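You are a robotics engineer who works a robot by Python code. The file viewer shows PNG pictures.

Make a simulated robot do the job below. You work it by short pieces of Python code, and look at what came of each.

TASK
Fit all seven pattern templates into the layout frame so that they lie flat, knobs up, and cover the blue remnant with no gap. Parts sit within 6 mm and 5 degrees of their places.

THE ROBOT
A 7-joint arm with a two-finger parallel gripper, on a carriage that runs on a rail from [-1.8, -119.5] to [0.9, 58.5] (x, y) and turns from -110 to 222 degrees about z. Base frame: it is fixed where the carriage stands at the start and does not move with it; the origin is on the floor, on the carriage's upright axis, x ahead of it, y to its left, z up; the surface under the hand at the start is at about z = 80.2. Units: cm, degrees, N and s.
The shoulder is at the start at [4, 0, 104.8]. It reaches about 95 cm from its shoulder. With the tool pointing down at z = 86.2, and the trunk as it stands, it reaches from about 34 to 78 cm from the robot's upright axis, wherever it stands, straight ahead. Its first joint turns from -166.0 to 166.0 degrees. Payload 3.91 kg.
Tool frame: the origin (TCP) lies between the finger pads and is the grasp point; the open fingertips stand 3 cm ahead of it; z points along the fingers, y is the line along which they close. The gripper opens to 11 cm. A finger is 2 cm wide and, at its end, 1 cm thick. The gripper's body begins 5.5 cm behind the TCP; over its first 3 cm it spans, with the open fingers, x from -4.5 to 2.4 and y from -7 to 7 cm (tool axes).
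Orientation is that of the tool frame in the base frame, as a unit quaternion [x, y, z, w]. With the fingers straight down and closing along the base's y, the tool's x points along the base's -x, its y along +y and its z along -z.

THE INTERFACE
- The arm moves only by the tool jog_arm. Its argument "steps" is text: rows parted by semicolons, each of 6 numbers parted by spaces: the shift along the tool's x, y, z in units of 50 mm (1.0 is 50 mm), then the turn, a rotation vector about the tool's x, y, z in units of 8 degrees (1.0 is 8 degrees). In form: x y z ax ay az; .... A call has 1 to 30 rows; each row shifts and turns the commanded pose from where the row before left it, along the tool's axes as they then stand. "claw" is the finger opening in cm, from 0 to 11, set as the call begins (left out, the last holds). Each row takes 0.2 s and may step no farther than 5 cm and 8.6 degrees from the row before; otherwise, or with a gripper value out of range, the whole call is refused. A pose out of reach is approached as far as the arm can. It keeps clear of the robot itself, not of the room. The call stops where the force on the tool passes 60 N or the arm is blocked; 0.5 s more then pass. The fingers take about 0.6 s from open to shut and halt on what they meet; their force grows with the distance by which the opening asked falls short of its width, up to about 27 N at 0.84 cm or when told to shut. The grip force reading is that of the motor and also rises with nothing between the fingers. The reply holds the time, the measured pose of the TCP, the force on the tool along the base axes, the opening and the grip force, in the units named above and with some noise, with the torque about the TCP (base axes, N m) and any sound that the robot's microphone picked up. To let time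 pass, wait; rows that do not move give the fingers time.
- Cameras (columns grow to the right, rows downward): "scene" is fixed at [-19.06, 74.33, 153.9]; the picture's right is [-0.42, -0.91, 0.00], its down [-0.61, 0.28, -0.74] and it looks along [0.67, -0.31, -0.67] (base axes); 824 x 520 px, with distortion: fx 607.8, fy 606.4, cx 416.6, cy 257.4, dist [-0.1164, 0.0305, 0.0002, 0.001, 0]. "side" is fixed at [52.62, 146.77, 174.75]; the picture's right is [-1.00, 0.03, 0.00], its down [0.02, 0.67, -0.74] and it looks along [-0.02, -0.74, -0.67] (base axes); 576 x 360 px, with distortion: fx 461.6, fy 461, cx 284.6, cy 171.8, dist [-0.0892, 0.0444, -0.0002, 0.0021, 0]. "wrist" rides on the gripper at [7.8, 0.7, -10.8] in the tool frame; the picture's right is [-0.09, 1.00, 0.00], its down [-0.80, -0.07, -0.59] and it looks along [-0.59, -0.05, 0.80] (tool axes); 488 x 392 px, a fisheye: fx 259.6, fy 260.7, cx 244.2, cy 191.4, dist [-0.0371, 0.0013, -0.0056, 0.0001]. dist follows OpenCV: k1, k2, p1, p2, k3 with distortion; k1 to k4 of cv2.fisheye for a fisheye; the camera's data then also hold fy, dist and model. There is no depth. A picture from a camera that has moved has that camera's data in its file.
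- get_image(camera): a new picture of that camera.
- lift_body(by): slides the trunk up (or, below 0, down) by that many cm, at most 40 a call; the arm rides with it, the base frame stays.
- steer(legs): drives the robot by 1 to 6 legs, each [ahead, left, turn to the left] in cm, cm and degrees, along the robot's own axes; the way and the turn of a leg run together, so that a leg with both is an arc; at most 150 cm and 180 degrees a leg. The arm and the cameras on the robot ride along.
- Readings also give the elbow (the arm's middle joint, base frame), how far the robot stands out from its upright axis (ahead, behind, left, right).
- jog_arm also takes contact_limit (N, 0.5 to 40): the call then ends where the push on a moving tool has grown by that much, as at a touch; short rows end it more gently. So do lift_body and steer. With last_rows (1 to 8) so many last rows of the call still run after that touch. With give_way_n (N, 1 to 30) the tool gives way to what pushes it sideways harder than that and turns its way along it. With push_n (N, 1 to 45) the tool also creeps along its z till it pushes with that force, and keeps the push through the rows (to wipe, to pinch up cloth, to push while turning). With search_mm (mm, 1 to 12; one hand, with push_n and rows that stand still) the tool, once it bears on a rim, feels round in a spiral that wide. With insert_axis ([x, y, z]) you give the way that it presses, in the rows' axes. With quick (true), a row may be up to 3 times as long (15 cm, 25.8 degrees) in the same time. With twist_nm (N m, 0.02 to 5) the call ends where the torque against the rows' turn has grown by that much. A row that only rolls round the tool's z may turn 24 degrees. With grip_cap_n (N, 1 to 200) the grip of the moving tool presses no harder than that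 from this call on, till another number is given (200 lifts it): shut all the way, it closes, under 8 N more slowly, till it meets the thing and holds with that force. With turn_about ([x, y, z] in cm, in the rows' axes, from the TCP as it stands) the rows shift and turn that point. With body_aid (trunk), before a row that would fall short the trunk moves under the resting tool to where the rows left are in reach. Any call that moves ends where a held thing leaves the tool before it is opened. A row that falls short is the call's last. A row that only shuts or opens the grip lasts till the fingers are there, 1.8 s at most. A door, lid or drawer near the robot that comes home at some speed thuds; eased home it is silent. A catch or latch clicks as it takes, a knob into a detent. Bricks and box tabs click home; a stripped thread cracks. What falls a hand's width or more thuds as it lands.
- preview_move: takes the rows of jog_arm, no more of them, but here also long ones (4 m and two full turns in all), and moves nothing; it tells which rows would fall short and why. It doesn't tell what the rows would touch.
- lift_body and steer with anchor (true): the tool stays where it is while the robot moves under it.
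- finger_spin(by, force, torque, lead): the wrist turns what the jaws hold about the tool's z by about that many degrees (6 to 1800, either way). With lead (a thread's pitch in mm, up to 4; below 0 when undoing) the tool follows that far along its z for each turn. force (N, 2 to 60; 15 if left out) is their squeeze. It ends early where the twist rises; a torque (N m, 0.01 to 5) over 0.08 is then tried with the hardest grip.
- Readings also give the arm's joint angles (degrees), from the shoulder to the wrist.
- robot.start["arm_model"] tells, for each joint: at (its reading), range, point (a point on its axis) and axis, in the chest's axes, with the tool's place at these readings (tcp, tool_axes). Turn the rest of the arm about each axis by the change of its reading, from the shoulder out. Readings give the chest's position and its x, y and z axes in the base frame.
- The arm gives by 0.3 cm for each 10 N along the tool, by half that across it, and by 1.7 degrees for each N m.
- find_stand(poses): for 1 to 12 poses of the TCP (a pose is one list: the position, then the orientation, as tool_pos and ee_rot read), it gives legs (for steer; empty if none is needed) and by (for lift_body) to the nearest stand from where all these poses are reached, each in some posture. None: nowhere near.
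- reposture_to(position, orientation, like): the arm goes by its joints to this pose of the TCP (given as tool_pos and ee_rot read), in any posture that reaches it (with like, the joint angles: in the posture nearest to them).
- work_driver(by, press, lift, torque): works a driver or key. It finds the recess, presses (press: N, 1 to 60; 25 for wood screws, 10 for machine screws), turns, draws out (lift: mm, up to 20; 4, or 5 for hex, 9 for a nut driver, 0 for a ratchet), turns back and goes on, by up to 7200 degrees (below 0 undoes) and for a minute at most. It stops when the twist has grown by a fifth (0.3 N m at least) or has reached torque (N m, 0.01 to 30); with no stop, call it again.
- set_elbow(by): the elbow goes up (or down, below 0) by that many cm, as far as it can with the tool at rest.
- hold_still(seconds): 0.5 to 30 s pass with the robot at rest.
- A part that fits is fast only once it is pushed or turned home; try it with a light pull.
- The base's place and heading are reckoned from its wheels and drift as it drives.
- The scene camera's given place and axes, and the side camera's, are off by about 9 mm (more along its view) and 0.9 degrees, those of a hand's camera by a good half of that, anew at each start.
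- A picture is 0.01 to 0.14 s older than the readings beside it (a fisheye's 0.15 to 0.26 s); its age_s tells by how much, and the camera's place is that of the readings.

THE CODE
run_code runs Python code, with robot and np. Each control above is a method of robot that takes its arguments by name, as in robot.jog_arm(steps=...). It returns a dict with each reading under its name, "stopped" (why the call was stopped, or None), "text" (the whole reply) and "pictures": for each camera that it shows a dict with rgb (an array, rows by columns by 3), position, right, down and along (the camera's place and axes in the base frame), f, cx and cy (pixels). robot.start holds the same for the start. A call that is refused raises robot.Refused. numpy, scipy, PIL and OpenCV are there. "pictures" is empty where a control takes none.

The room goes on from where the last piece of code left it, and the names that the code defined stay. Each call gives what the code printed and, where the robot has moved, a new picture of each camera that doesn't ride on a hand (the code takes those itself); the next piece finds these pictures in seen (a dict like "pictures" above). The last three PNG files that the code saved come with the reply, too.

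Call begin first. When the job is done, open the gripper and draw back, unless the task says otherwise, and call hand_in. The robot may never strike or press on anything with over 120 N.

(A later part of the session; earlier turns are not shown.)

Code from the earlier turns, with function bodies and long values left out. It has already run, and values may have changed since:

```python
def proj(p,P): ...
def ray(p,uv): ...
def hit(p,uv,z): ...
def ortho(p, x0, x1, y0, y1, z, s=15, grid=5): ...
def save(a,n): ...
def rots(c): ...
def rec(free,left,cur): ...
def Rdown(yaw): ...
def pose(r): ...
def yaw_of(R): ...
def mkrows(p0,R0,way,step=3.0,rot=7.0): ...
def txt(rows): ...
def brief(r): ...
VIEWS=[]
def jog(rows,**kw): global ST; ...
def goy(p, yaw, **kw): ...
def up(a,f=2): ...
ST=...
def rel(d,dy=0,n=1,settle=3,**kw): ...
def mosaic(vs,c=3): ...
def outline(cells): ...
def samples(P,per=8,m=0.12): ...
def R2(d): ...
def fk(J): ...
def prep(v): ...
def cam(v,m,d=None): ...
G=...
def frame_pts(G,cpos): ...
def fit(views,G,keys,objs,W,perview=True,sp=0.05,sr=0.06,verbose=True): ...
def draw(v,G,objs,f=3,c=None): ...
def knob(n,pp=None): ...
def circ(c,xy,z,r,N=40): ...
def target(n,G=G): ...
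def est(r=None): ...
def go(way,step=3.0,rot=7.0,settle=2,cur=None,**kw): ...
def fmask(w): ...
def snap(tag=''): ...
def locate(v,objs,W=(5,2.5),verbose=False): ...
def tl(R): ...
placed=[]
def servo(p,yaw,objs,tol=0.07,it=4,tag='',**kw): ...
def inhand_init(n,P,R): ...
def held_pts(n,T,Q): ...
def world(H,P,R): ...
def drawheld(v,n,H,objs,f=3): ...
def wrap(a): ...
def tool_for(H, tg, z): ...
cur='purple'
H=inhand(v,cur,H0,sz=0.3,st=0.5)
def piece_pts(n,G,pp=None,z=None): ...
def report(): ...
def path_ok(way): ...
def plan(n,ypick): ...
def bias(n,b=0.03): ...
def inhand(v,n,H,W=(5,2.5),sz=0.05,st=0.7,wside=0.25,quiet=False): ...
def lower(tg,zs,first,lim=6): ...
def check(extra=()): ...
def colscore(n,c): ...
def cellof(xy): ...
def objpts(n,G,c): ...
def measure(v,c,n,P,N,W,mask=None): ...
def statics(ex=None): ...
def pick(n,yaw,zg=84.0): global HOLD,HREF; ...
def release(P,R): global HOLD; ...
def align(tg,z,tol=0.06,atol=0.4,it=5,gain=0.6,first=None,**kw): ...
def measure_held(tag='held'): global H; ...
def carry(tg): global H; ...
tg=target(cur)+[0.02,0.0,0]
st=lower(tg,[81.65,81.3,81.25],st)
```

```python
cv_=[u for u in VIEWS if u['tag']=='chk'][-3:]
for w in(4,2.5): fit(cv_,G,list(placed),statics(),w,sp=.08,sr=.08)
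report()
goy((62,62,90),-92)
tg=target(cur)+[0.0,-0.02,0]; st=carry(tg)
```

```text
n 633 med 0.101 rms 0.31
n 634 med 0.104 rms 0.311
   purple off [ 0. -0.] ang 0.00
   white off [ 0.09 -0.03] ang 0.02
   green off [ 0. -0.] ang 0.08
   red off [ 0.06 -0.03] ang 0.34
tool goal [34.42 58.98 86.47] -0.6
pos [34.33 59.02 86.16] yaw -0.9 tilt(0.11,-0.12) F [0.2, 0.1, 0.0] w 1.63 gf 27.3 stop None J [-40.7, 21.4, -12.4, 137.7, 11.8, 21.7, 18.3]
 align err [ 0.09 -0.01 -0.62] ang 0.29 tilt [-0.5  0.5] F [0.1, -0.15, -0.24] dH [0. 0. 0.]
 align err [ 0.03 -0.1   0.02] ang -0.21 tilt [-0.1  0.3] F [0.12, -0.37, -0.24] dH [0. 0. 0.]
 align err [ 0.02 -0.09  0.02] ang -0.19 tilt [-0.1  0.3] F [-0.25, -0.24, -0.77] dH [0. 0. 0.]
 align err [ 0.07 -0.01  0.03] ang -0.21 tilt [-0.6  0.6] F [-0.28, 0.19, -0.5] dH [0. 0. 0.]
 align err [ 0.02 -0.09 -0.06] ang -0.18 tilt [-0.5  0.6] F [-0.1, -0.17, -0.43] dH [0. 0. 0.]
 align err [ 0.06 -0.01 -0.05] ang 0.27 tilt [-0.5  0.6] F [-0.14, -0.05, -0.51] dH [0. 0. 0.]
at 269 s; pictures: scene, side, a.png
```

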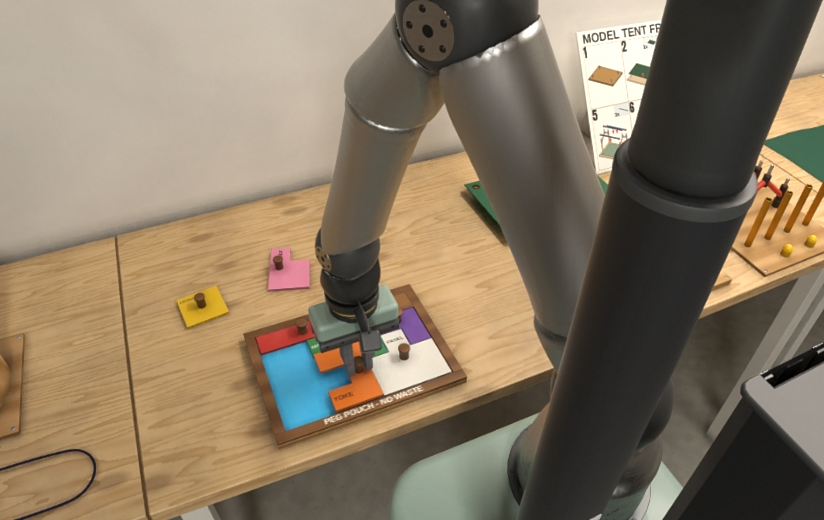

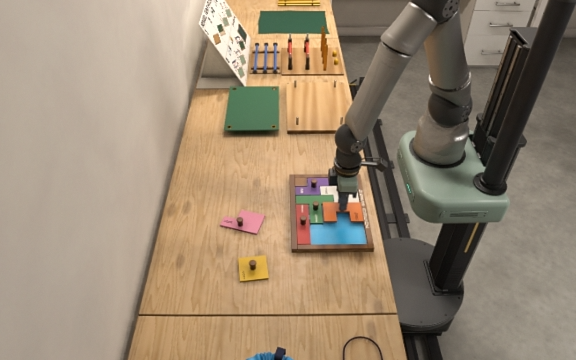

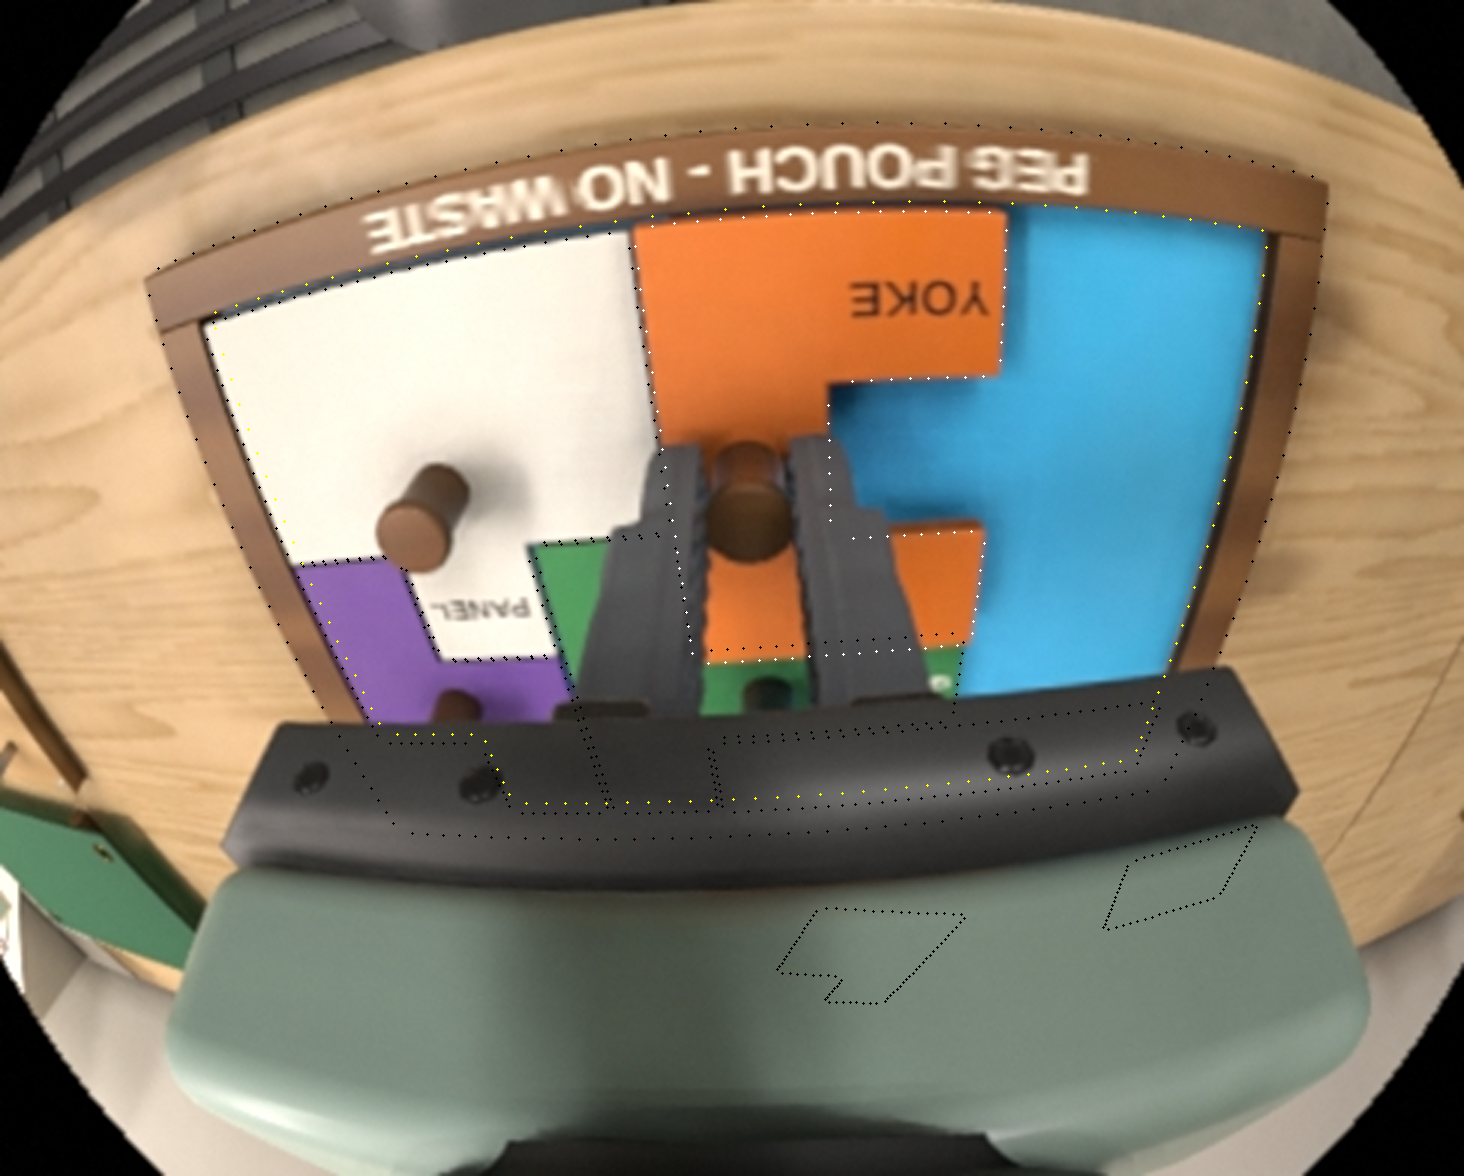

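```python
st=lower(tg,[81.65,81.3,81.25],st)
```

```text
z aim 81.65 piece z 81.70 err [-0.13  0.06] ang -0.21 tilt [-0.1  0.4] F [0.18, 0.19, -0.22] M [0.02, 0.0, -0.04] Hz 3.47
 z aim 81.3 piece z 81.43 err [ 0.09 -0.04] ang 0.23 tilt [-0.5  0.4] F [-0.8, 0.43, 3.55] M [0.02, 0.03, 0.01] Hz 3.47
at 273 s; pictures: scene, side, a.png
```

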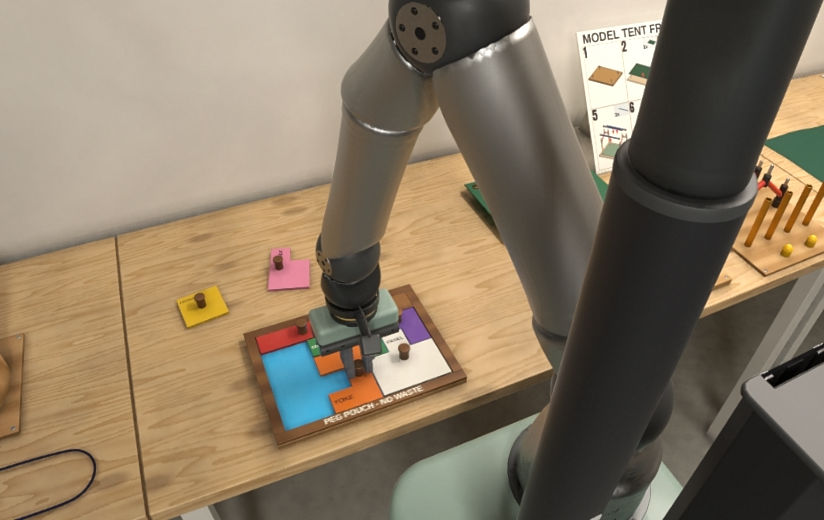

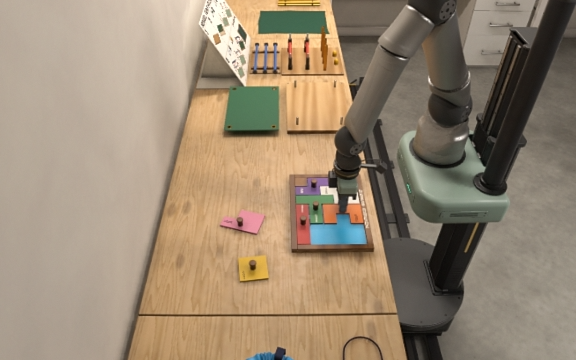

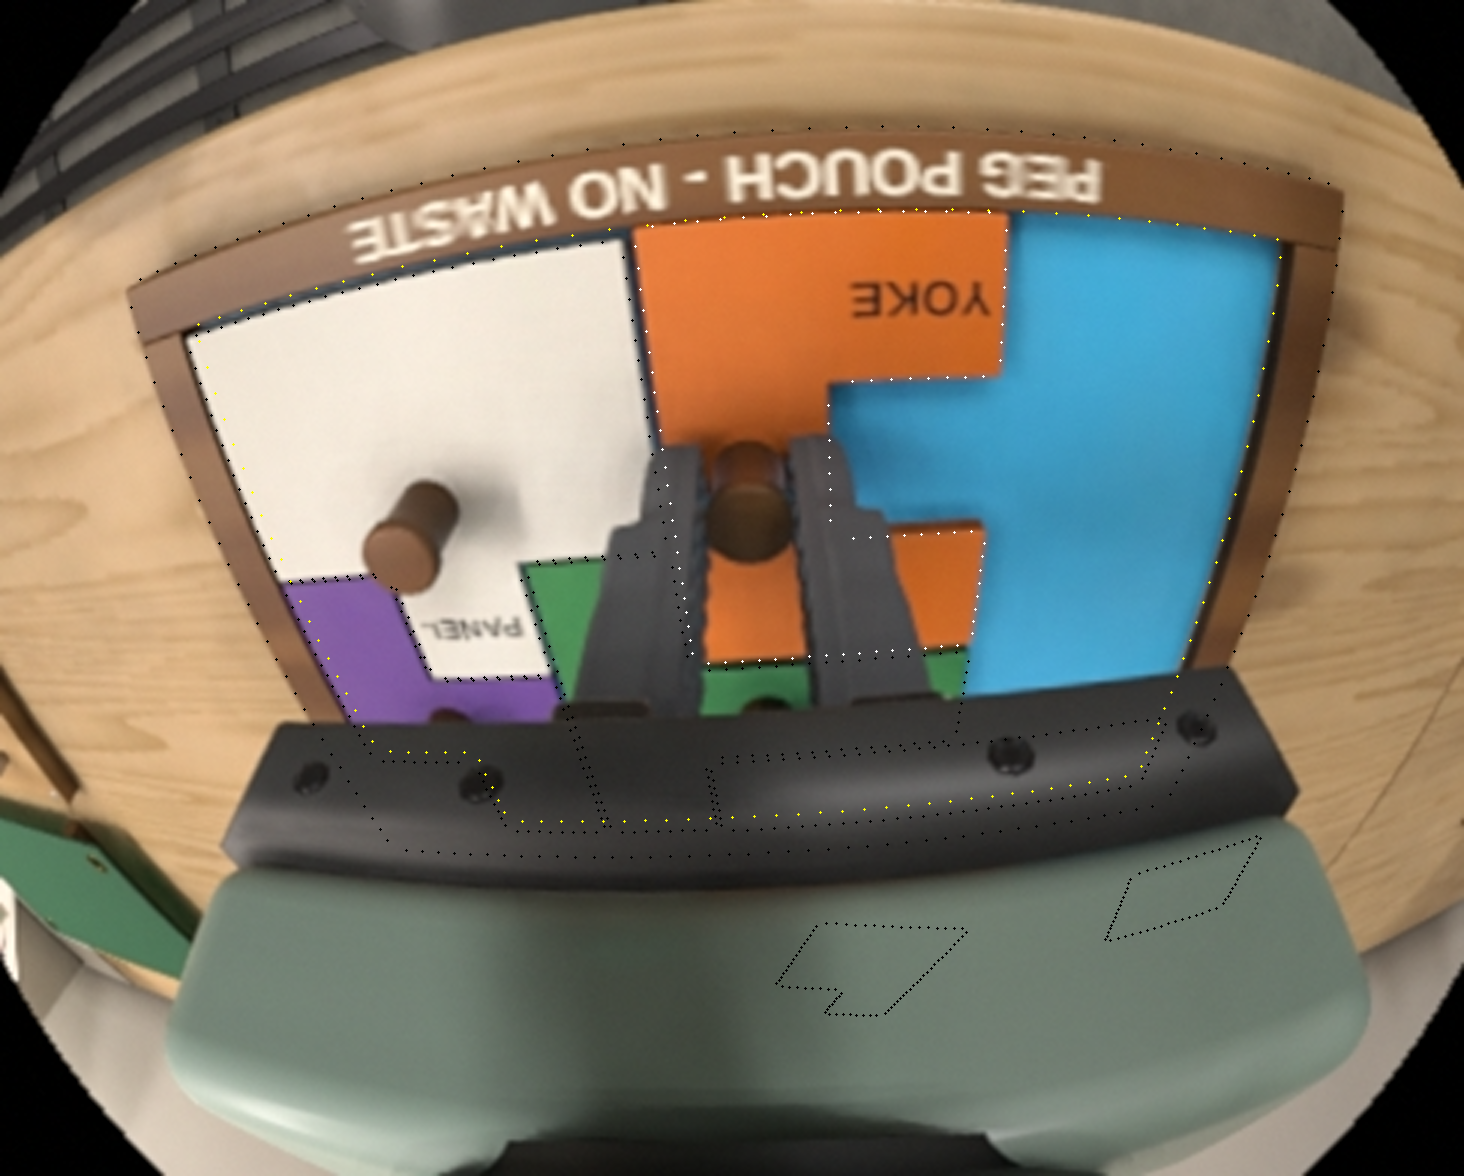

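```python
st=align(tg+[0,-0.02,0],81.5,tol=0.05,it=4,first=st,contact_limit=6)
release(*st[1:])
vs=check([((42,62,91),-60)])
save(ortho(cam(vs[-1],G['m']),26,51,43,75,81.42,s=36,grid=0),'b.png')
```

```text
align err [ 0.09 -0.06  0.07] ang 0.23 tilt [-0.5  0.4] F [-0.8, 0.43, 3.55] dH [0. 0. 0.]
 align err [0.04 0.04 0.08] ang 0.20 tilt [-0.4  0.4] F [-0.63, 0.74, 3.58] dH [0. 0. 0.]
pos [34.56 58.87 88.92] yaw -0.7 tilt(0.00,0.11) F [0.1, 0.4, -0.6] w 3.64 gf 0.1 stop None J [-41.9, 17.1, -14.2, 137.0, 9.3, 26.6, 20.1]
n 619 med 0.113 rms 0.396
n 620 med 0.114 rms 0.299
   purple off [-0.04  0.02] ang -0.12
   white off [ 0.07 -0.04] ang 0.05
   green off [-0.03 -0.02] ang 0.53
   red off [ 0.05 -0.04] ang 0.57
   orange off [-0.06 -0.08] ang -0.14
at 281 s; pictures: scene, side, b.png
```

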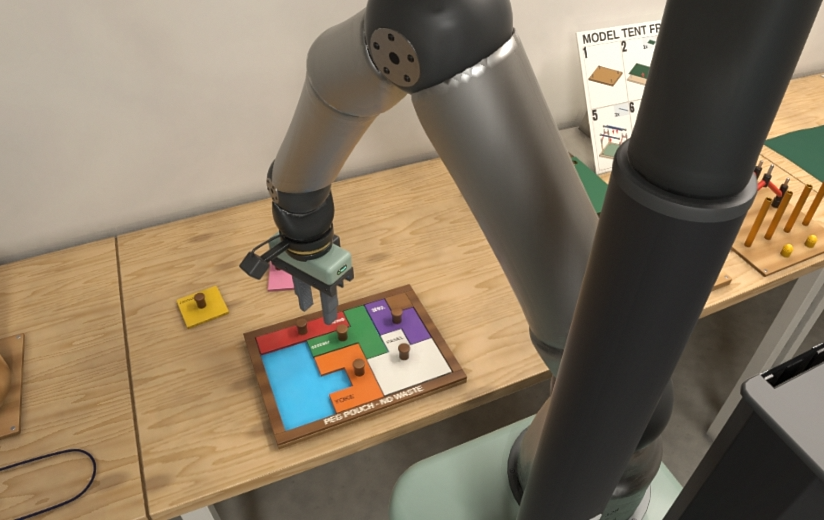

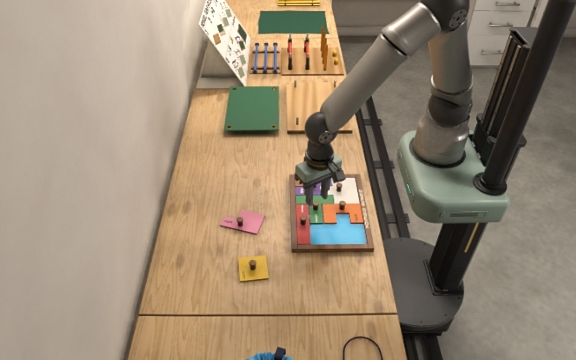

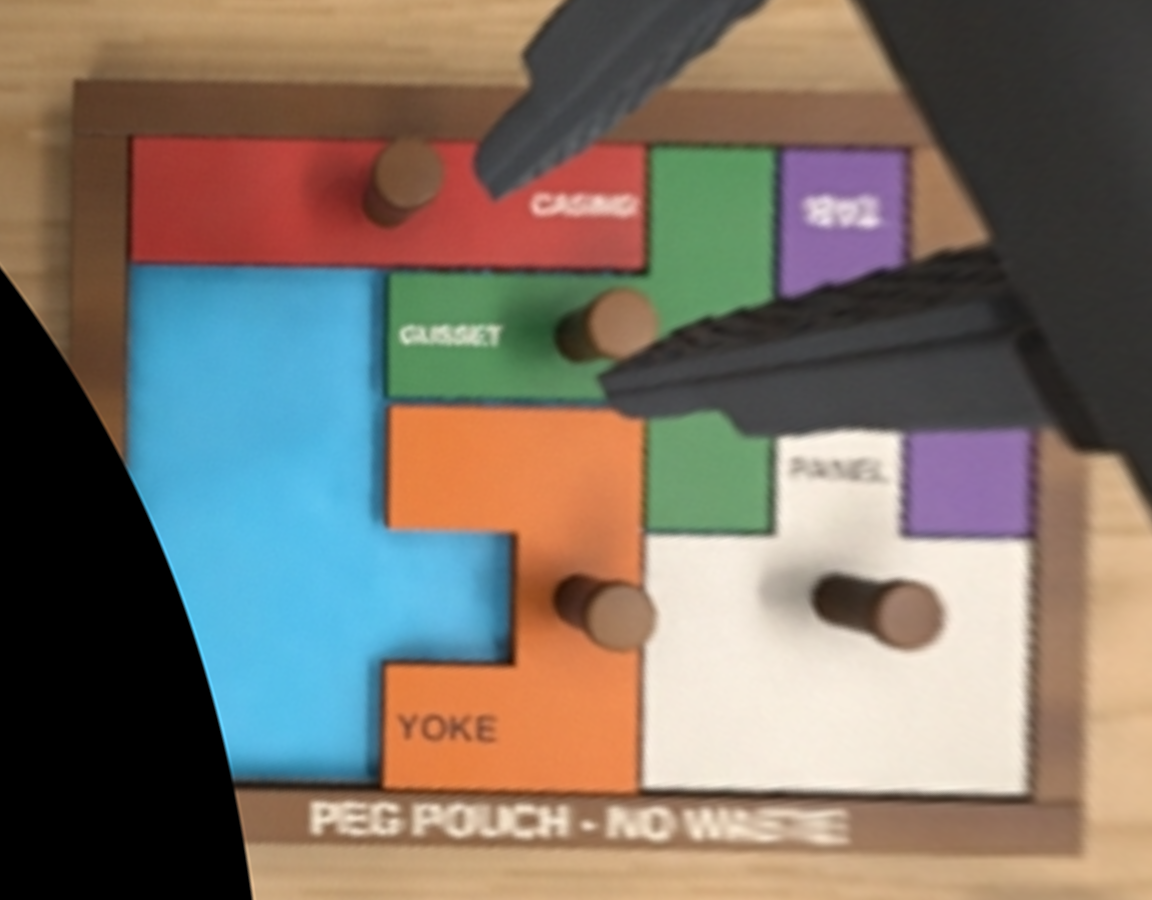

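```python
pick('pink',-18)
if not ST['stopped']:
    save(drawheld(VIEWS[-1],cur,H,statics(),2),'b.png')
    tg=target(cur)+[-0.02,-0.02,0]; st=carry(tg)
```

```text
servo err [-0.1  -0.09 -0.61] [ 0.1  -0.12 -0.07] d [-0.03 -0.01 -0.03]
 servo err [-0.05  0.02  0.03] [-0.34  0.04 -0.13] d [-0.06  0.01 -0.03]
pos [62.45 63.52 84.03] yaw -17.8 tilt(0.07,0.45) F [-0.1, 0.7, -0.2] w 1.61 gf 27.3 stop None J [-29.2, 51.9, -14.4, 81.0, 15.4, 48.9, 27.3]
  inhand n 49 33 med 0.09 change [ 0.01  0.   -0.    0.04  0.04 -0.  ]
  inhand n 48 32 med 0.16 change [-0.02 -0.02  0.04 -0.18 -0.24 -0.11]
pos [62.45 63.32 90.02] yaw -17.9 tilt(0.00,0.00) F [-0.7, -0.4, -0.6] w 1.61 gf 26.6 stop None J [-29.9, 46.8, -15.5, 80.0, 13.7, 55.1, 28.5]
tool goal [34.5  66.15 86.46] -90.8
pos [34.66 66.08 86.19] yaw -90.8 tilt(0.16,-0.16) F [0.1, 0.2, -0.9] w 1.61 gf 26.6 stop None J [-65.7, 27.9, -30.9, 130.3, 29.6, 28.5, 101.5]
 align err [-0.09  0.06 -0.68] ang -0.01 tilt [0.  0.5] F [0.16, -0.37, -0.9] dH [0. 0. 0.]
 align err [-0.03 -0.04  0.18] ang -0.05 tilt [0.2 0.2] F [-0.24, -0.1, -0.28] dH [0. 0. 0.]
at 302 s; pictures: scene, side, b.png, a.png
```

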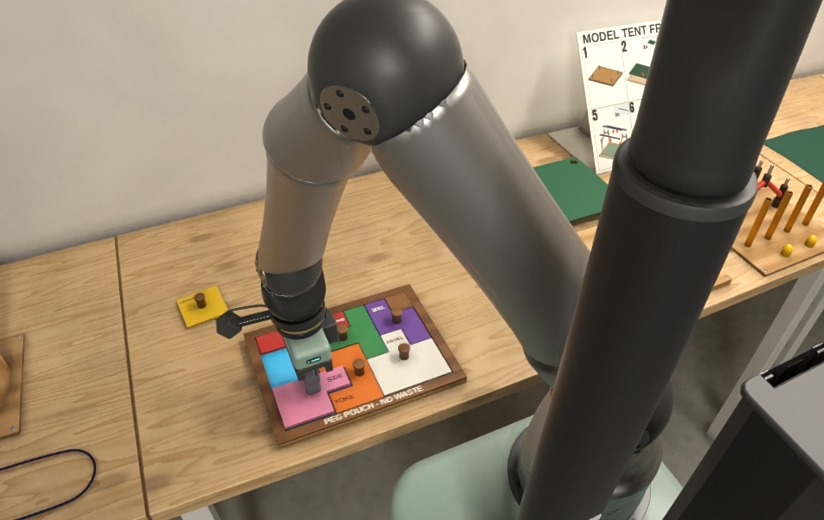

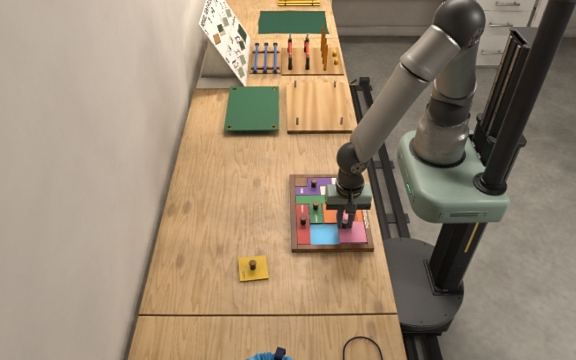

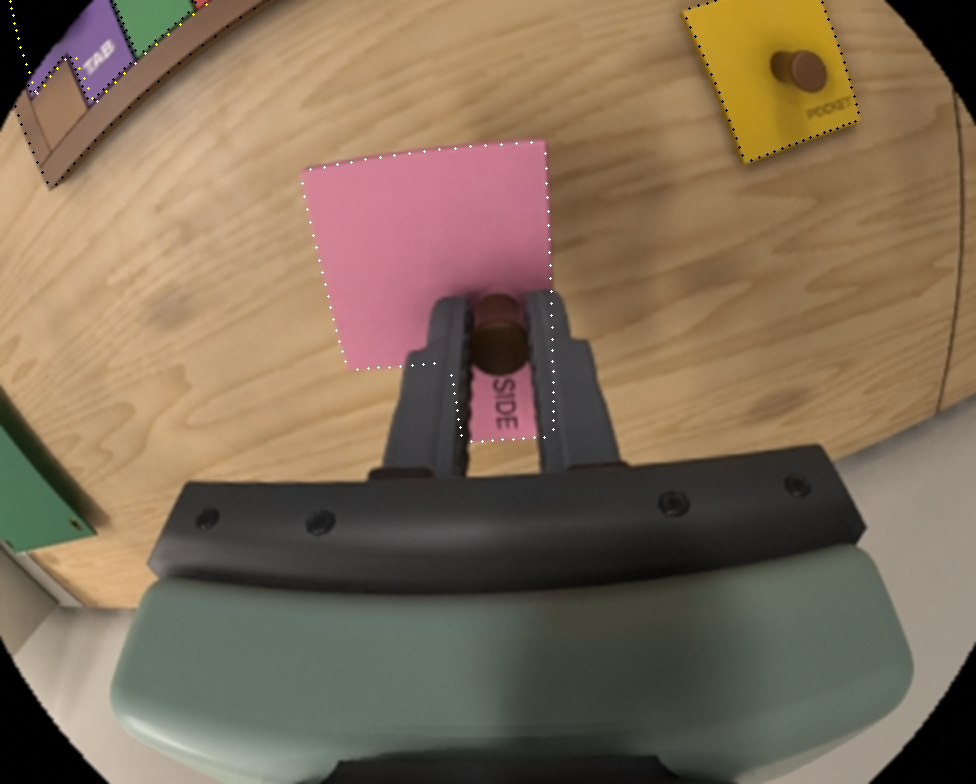

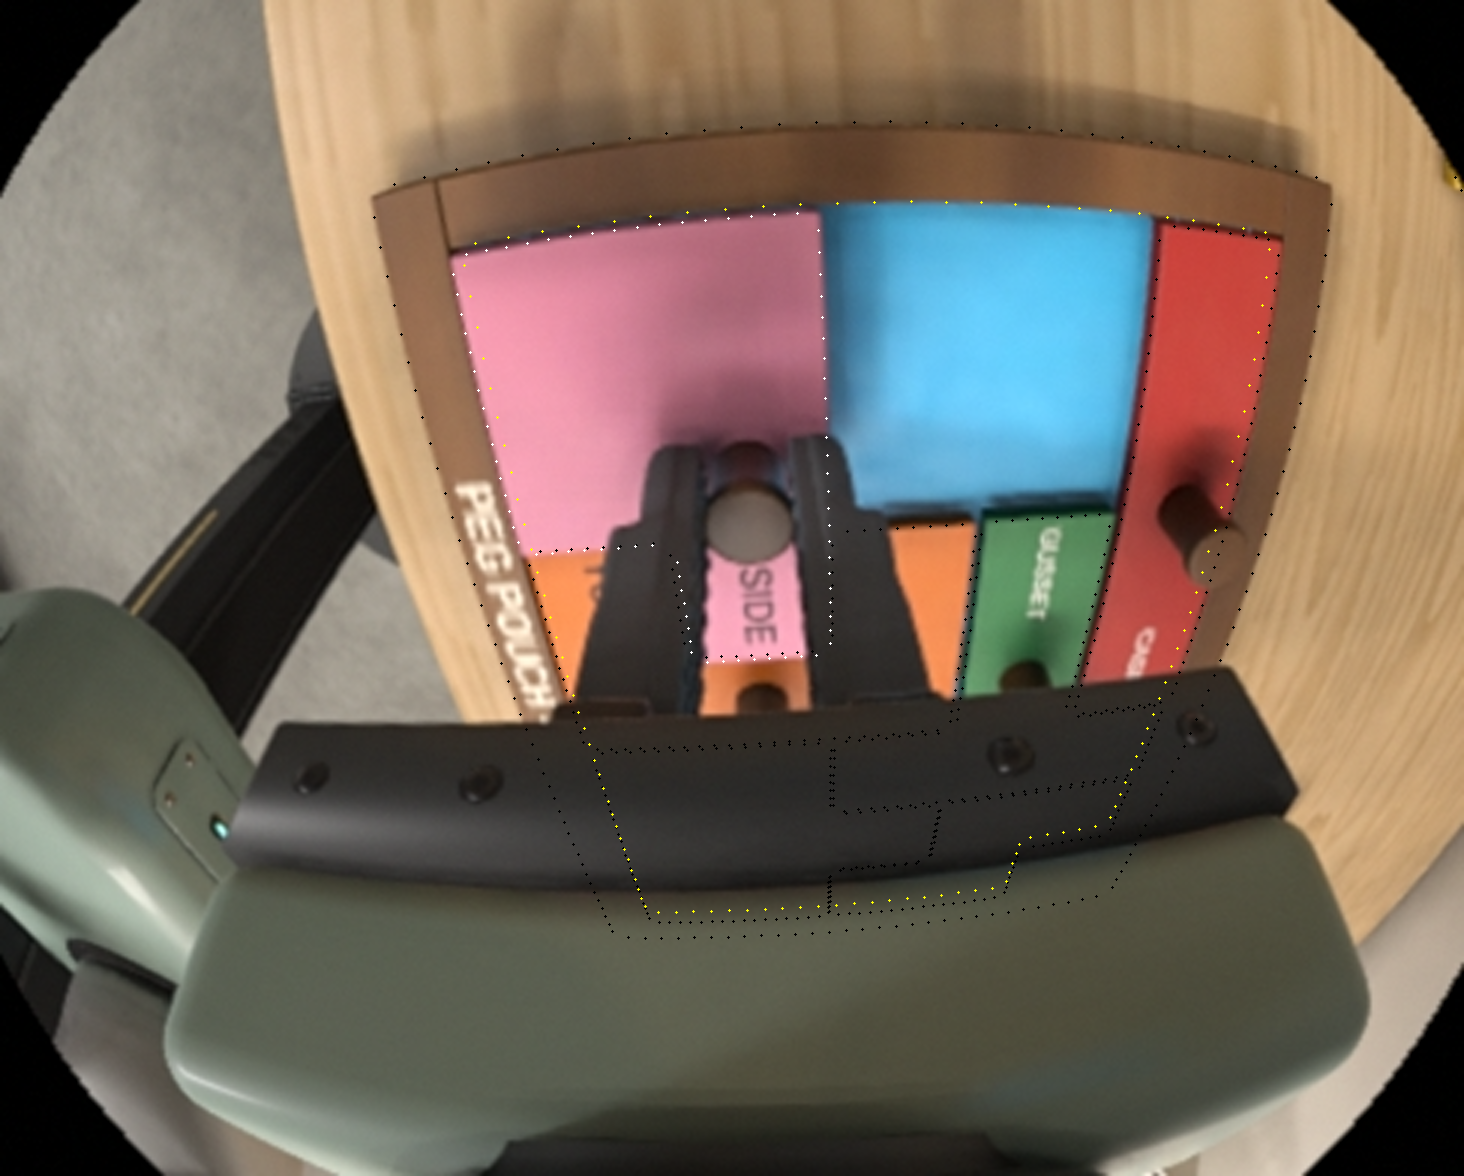

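```python
st=lower(tg,[81.62,81.3,81.25],st)
```

```text
z aim 81.62 piece z 81.69 err [ 0.07 -0.08] ang -0.07 tilt [0.2 0.2] F [0.05, 0.2, 0.02] M [0.03, 0.0, 0.04] Hz 3.46
STOP stopped in row 4: the force on the tool changed by as much as was asked; the commanded pose now lies on the row's line, as far along as the tool got
 z aim 81.3 piece z 81.39 err [-0.05  0.08] ang -0.06 tilt [0.2 0.2] F [0.03, 0.05, -0.22] M [0.0, -0.02, 0.01] Hz 3.46
at 305 s; pictures: scene, side, a.png
```

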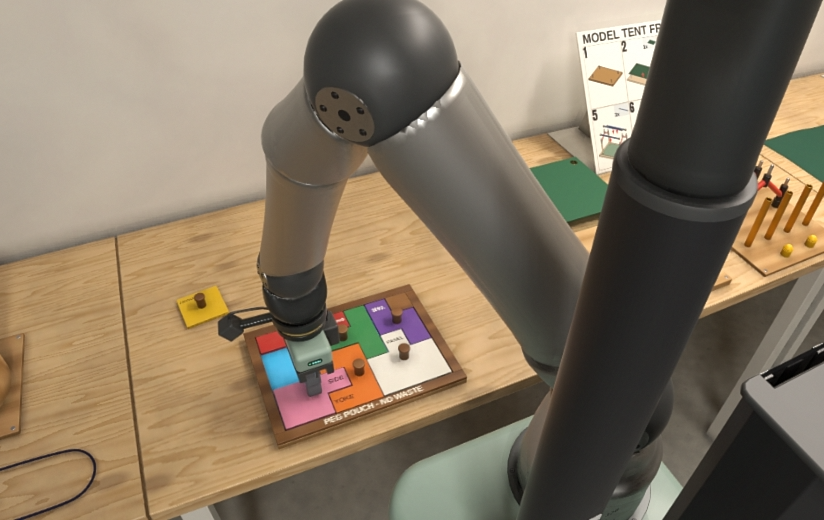

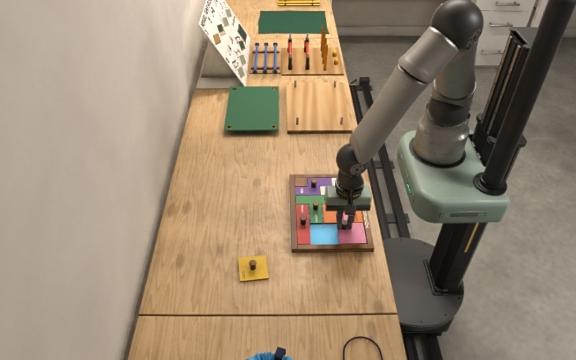

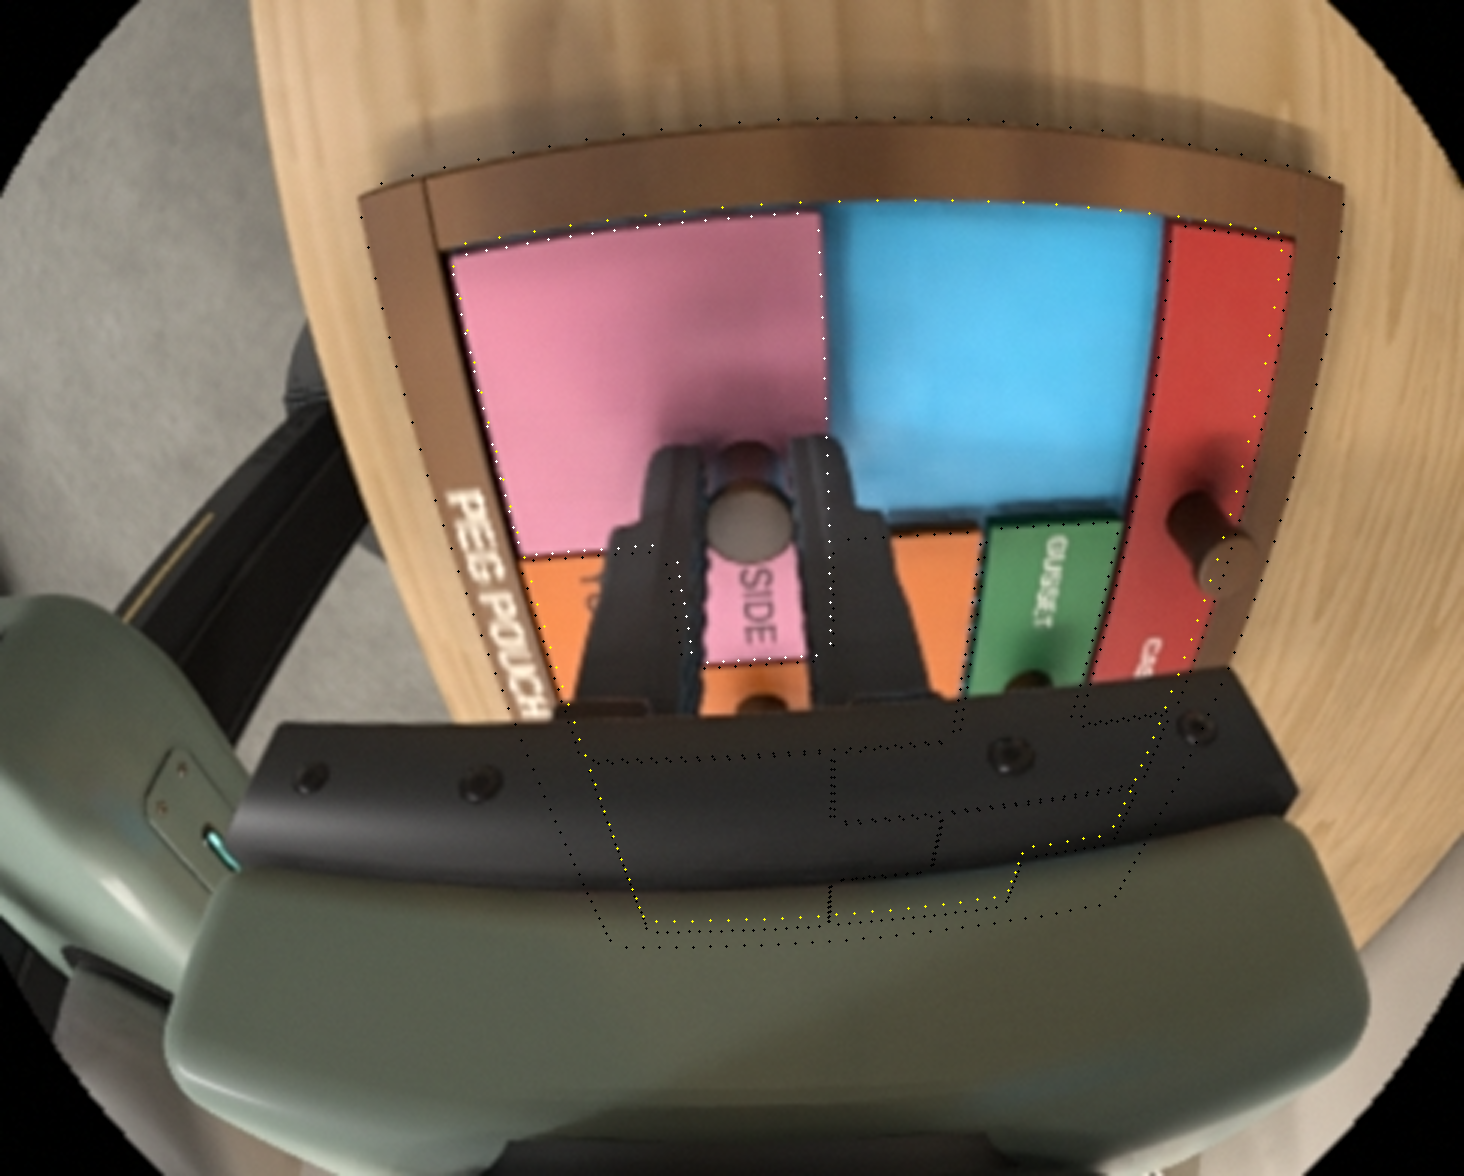

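```python
release(*st[1:])
vs=check([((46,68,91),0)])
save(ortho(cam(vs[-1],G['m']),26,51,43,75,81.42,s=36,grid=0),'b.png')
pick('yellow',6)
if not ST['stopped']:
    tg=target(cur)+[0.02,0.0,0]; st=carry(tg)
```

```text
pos [34.51 65.97 88.98] yaw -90.7 tilt(0.00,0.00) F [-1.2, 0.3, 0.1] w 3.60 gf 0.1 stop None J [-68.5, 24.1, -34.2, 130.1, 25.7, 32.2, 104.7]
n 507 med 0.12 rms 0.322
n 507 med 0.12 rms 0.327
   purple off [-0.04  0.03] ang -0.14
   white off [ 0.05 -0.03] ang 0.02
   green off [-0.03  0.02] ang 0.10
   red off [ 0.05 -0.01] ang 0.19
   orange off [-0.05 -0.03] ang -0.31
   pink off [-0.05 -0.02] ang -0.03
 servo err [ 0.15 -0.02 -0.8 ] [-0.08  0.11 -0.23] d [-0.05 -0.02 -0.01]
 servo err [-0.08 -0.02  0.02] [-0.26 -0.26  0.25] d [-0.01 -0.01 -0.06]
pos [58.59 77.84 83.97] yaw 5.6 tilt(-0.57,-0.14) F [0.0, 1.2, 0.2] w 1.63 gf 26.6 stop None J [-38.7, 55.9, -9.0, 71.3, 9.4, 54.0, 21.6]
  inhand n 37 21 med 0.09 change [-0.   -0.   -0.01  0.03  0.03  0.1 ]
  inhand n 37 21 med 0.09 change [ 0.03  0.   -0.   -0.02 -0.84 -0.01]
pos [58.55 77.89 89.86] yaw 5.7 tilt(0.11,0.01) F [-0.6, 0.1, -0.8] w 1.63 gf 26.5 stop None J [-39.1, 50.5, -9.5, 71.8, 8.6, 58.3, 22.1]
tool goal [40.04 67.91 86.43] -1.2
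pos [39.96 67.94 86.04] yaw -1.3 tilt(0.00,0.00) F [-0.3, -0.4, 0.3] w 1.63 gf 27.0 stop None J [-44.3, 29.9, -9.8, 120.5, 9.8, 30.3, 28.0]
 align err [ 0.19 -0.02 -0.62] ang 0.11 tilt [-1.3 -0.1] F [-0.26, 0.29, -0.43] dH [0. 0. 0.]
 align err [-0.09 -0.02  0.04] ang 0.11 tilt [-1.3 -0.1] F [-0.43, -0.25, -0.24] dH [0. 0. 0.]
 align err [ 0.   -0.07  0.05] ang 0.10 tilt [-1.3 -0.1] F [0.15, 0.07, -0.08] dH [0. 0. 0.]
 align err [ 0.   -0.07  0.05] ang 0.10 tilt [-1.3 -0.1] F [-0.1, 0.41, -0.05] dH [0. 0. 0.]
 align err [ 0.05  0.02 -0.04] ang -0.43 tilt [-1.3 -0.1] F [0.01, 0.16, -0.21] dH [0. 0. 0.]
 align err [ 0.04  0.02 -0.02] ang 0.11 tilt [-1.3 -0.1] F [-0.03, 0.23, -0.21] dH [0. 0. 0.]
at 337 s; pictures: scene, side, b.png, a.png
```

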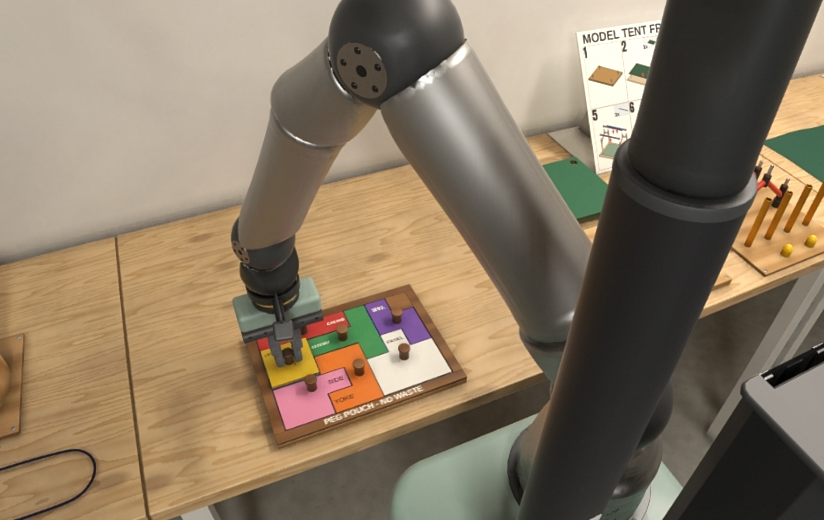

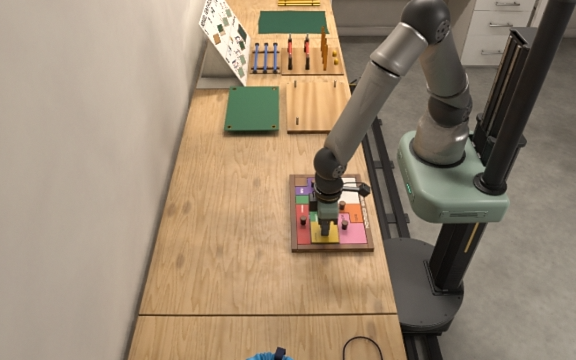

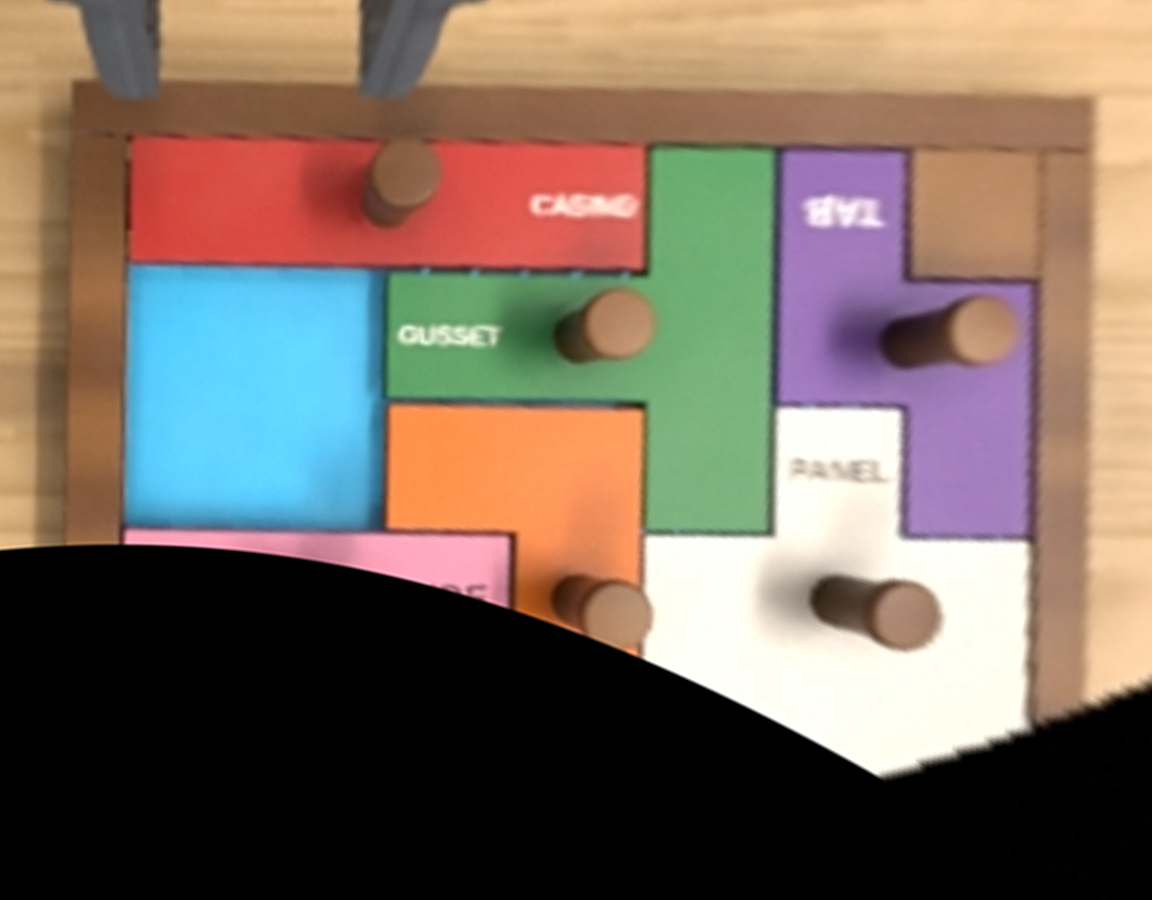

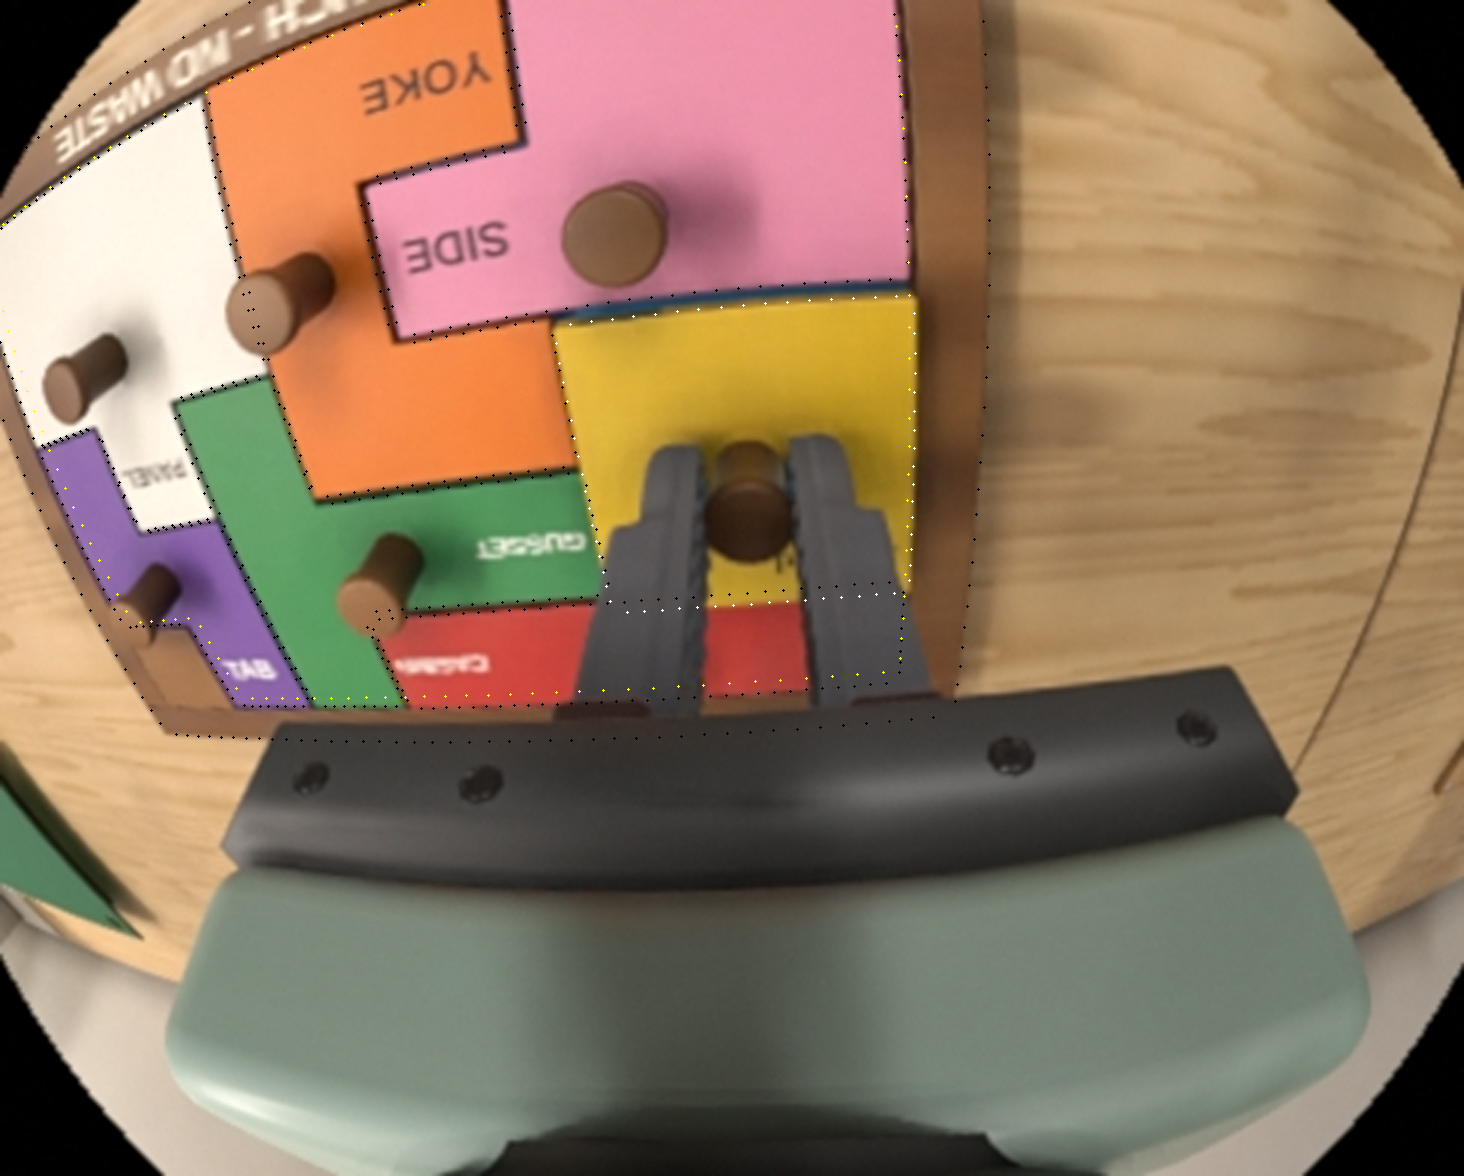

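```python
st=lower(tg,[81.62,81.3,81.25],st)
```

```text
z aim 81.62 piece z 81.57 err [-0.07 -0.04] ang 0.09 tilt [-1.7  0.1] F [0.31, 0.07, 0.0] M [0.03, -0.02, 0.0] Hz 3.43
 z aim 81.3 piece z 81.43 err [-0.06 -0.04] ang -0.34 tilt [-1.3 -0.1] F [0.05, -0.6, 2.82] M [-0.06, -0.03, -0.01] Hz 3.43
at 341 s; pictures: scene, side, a.png
```

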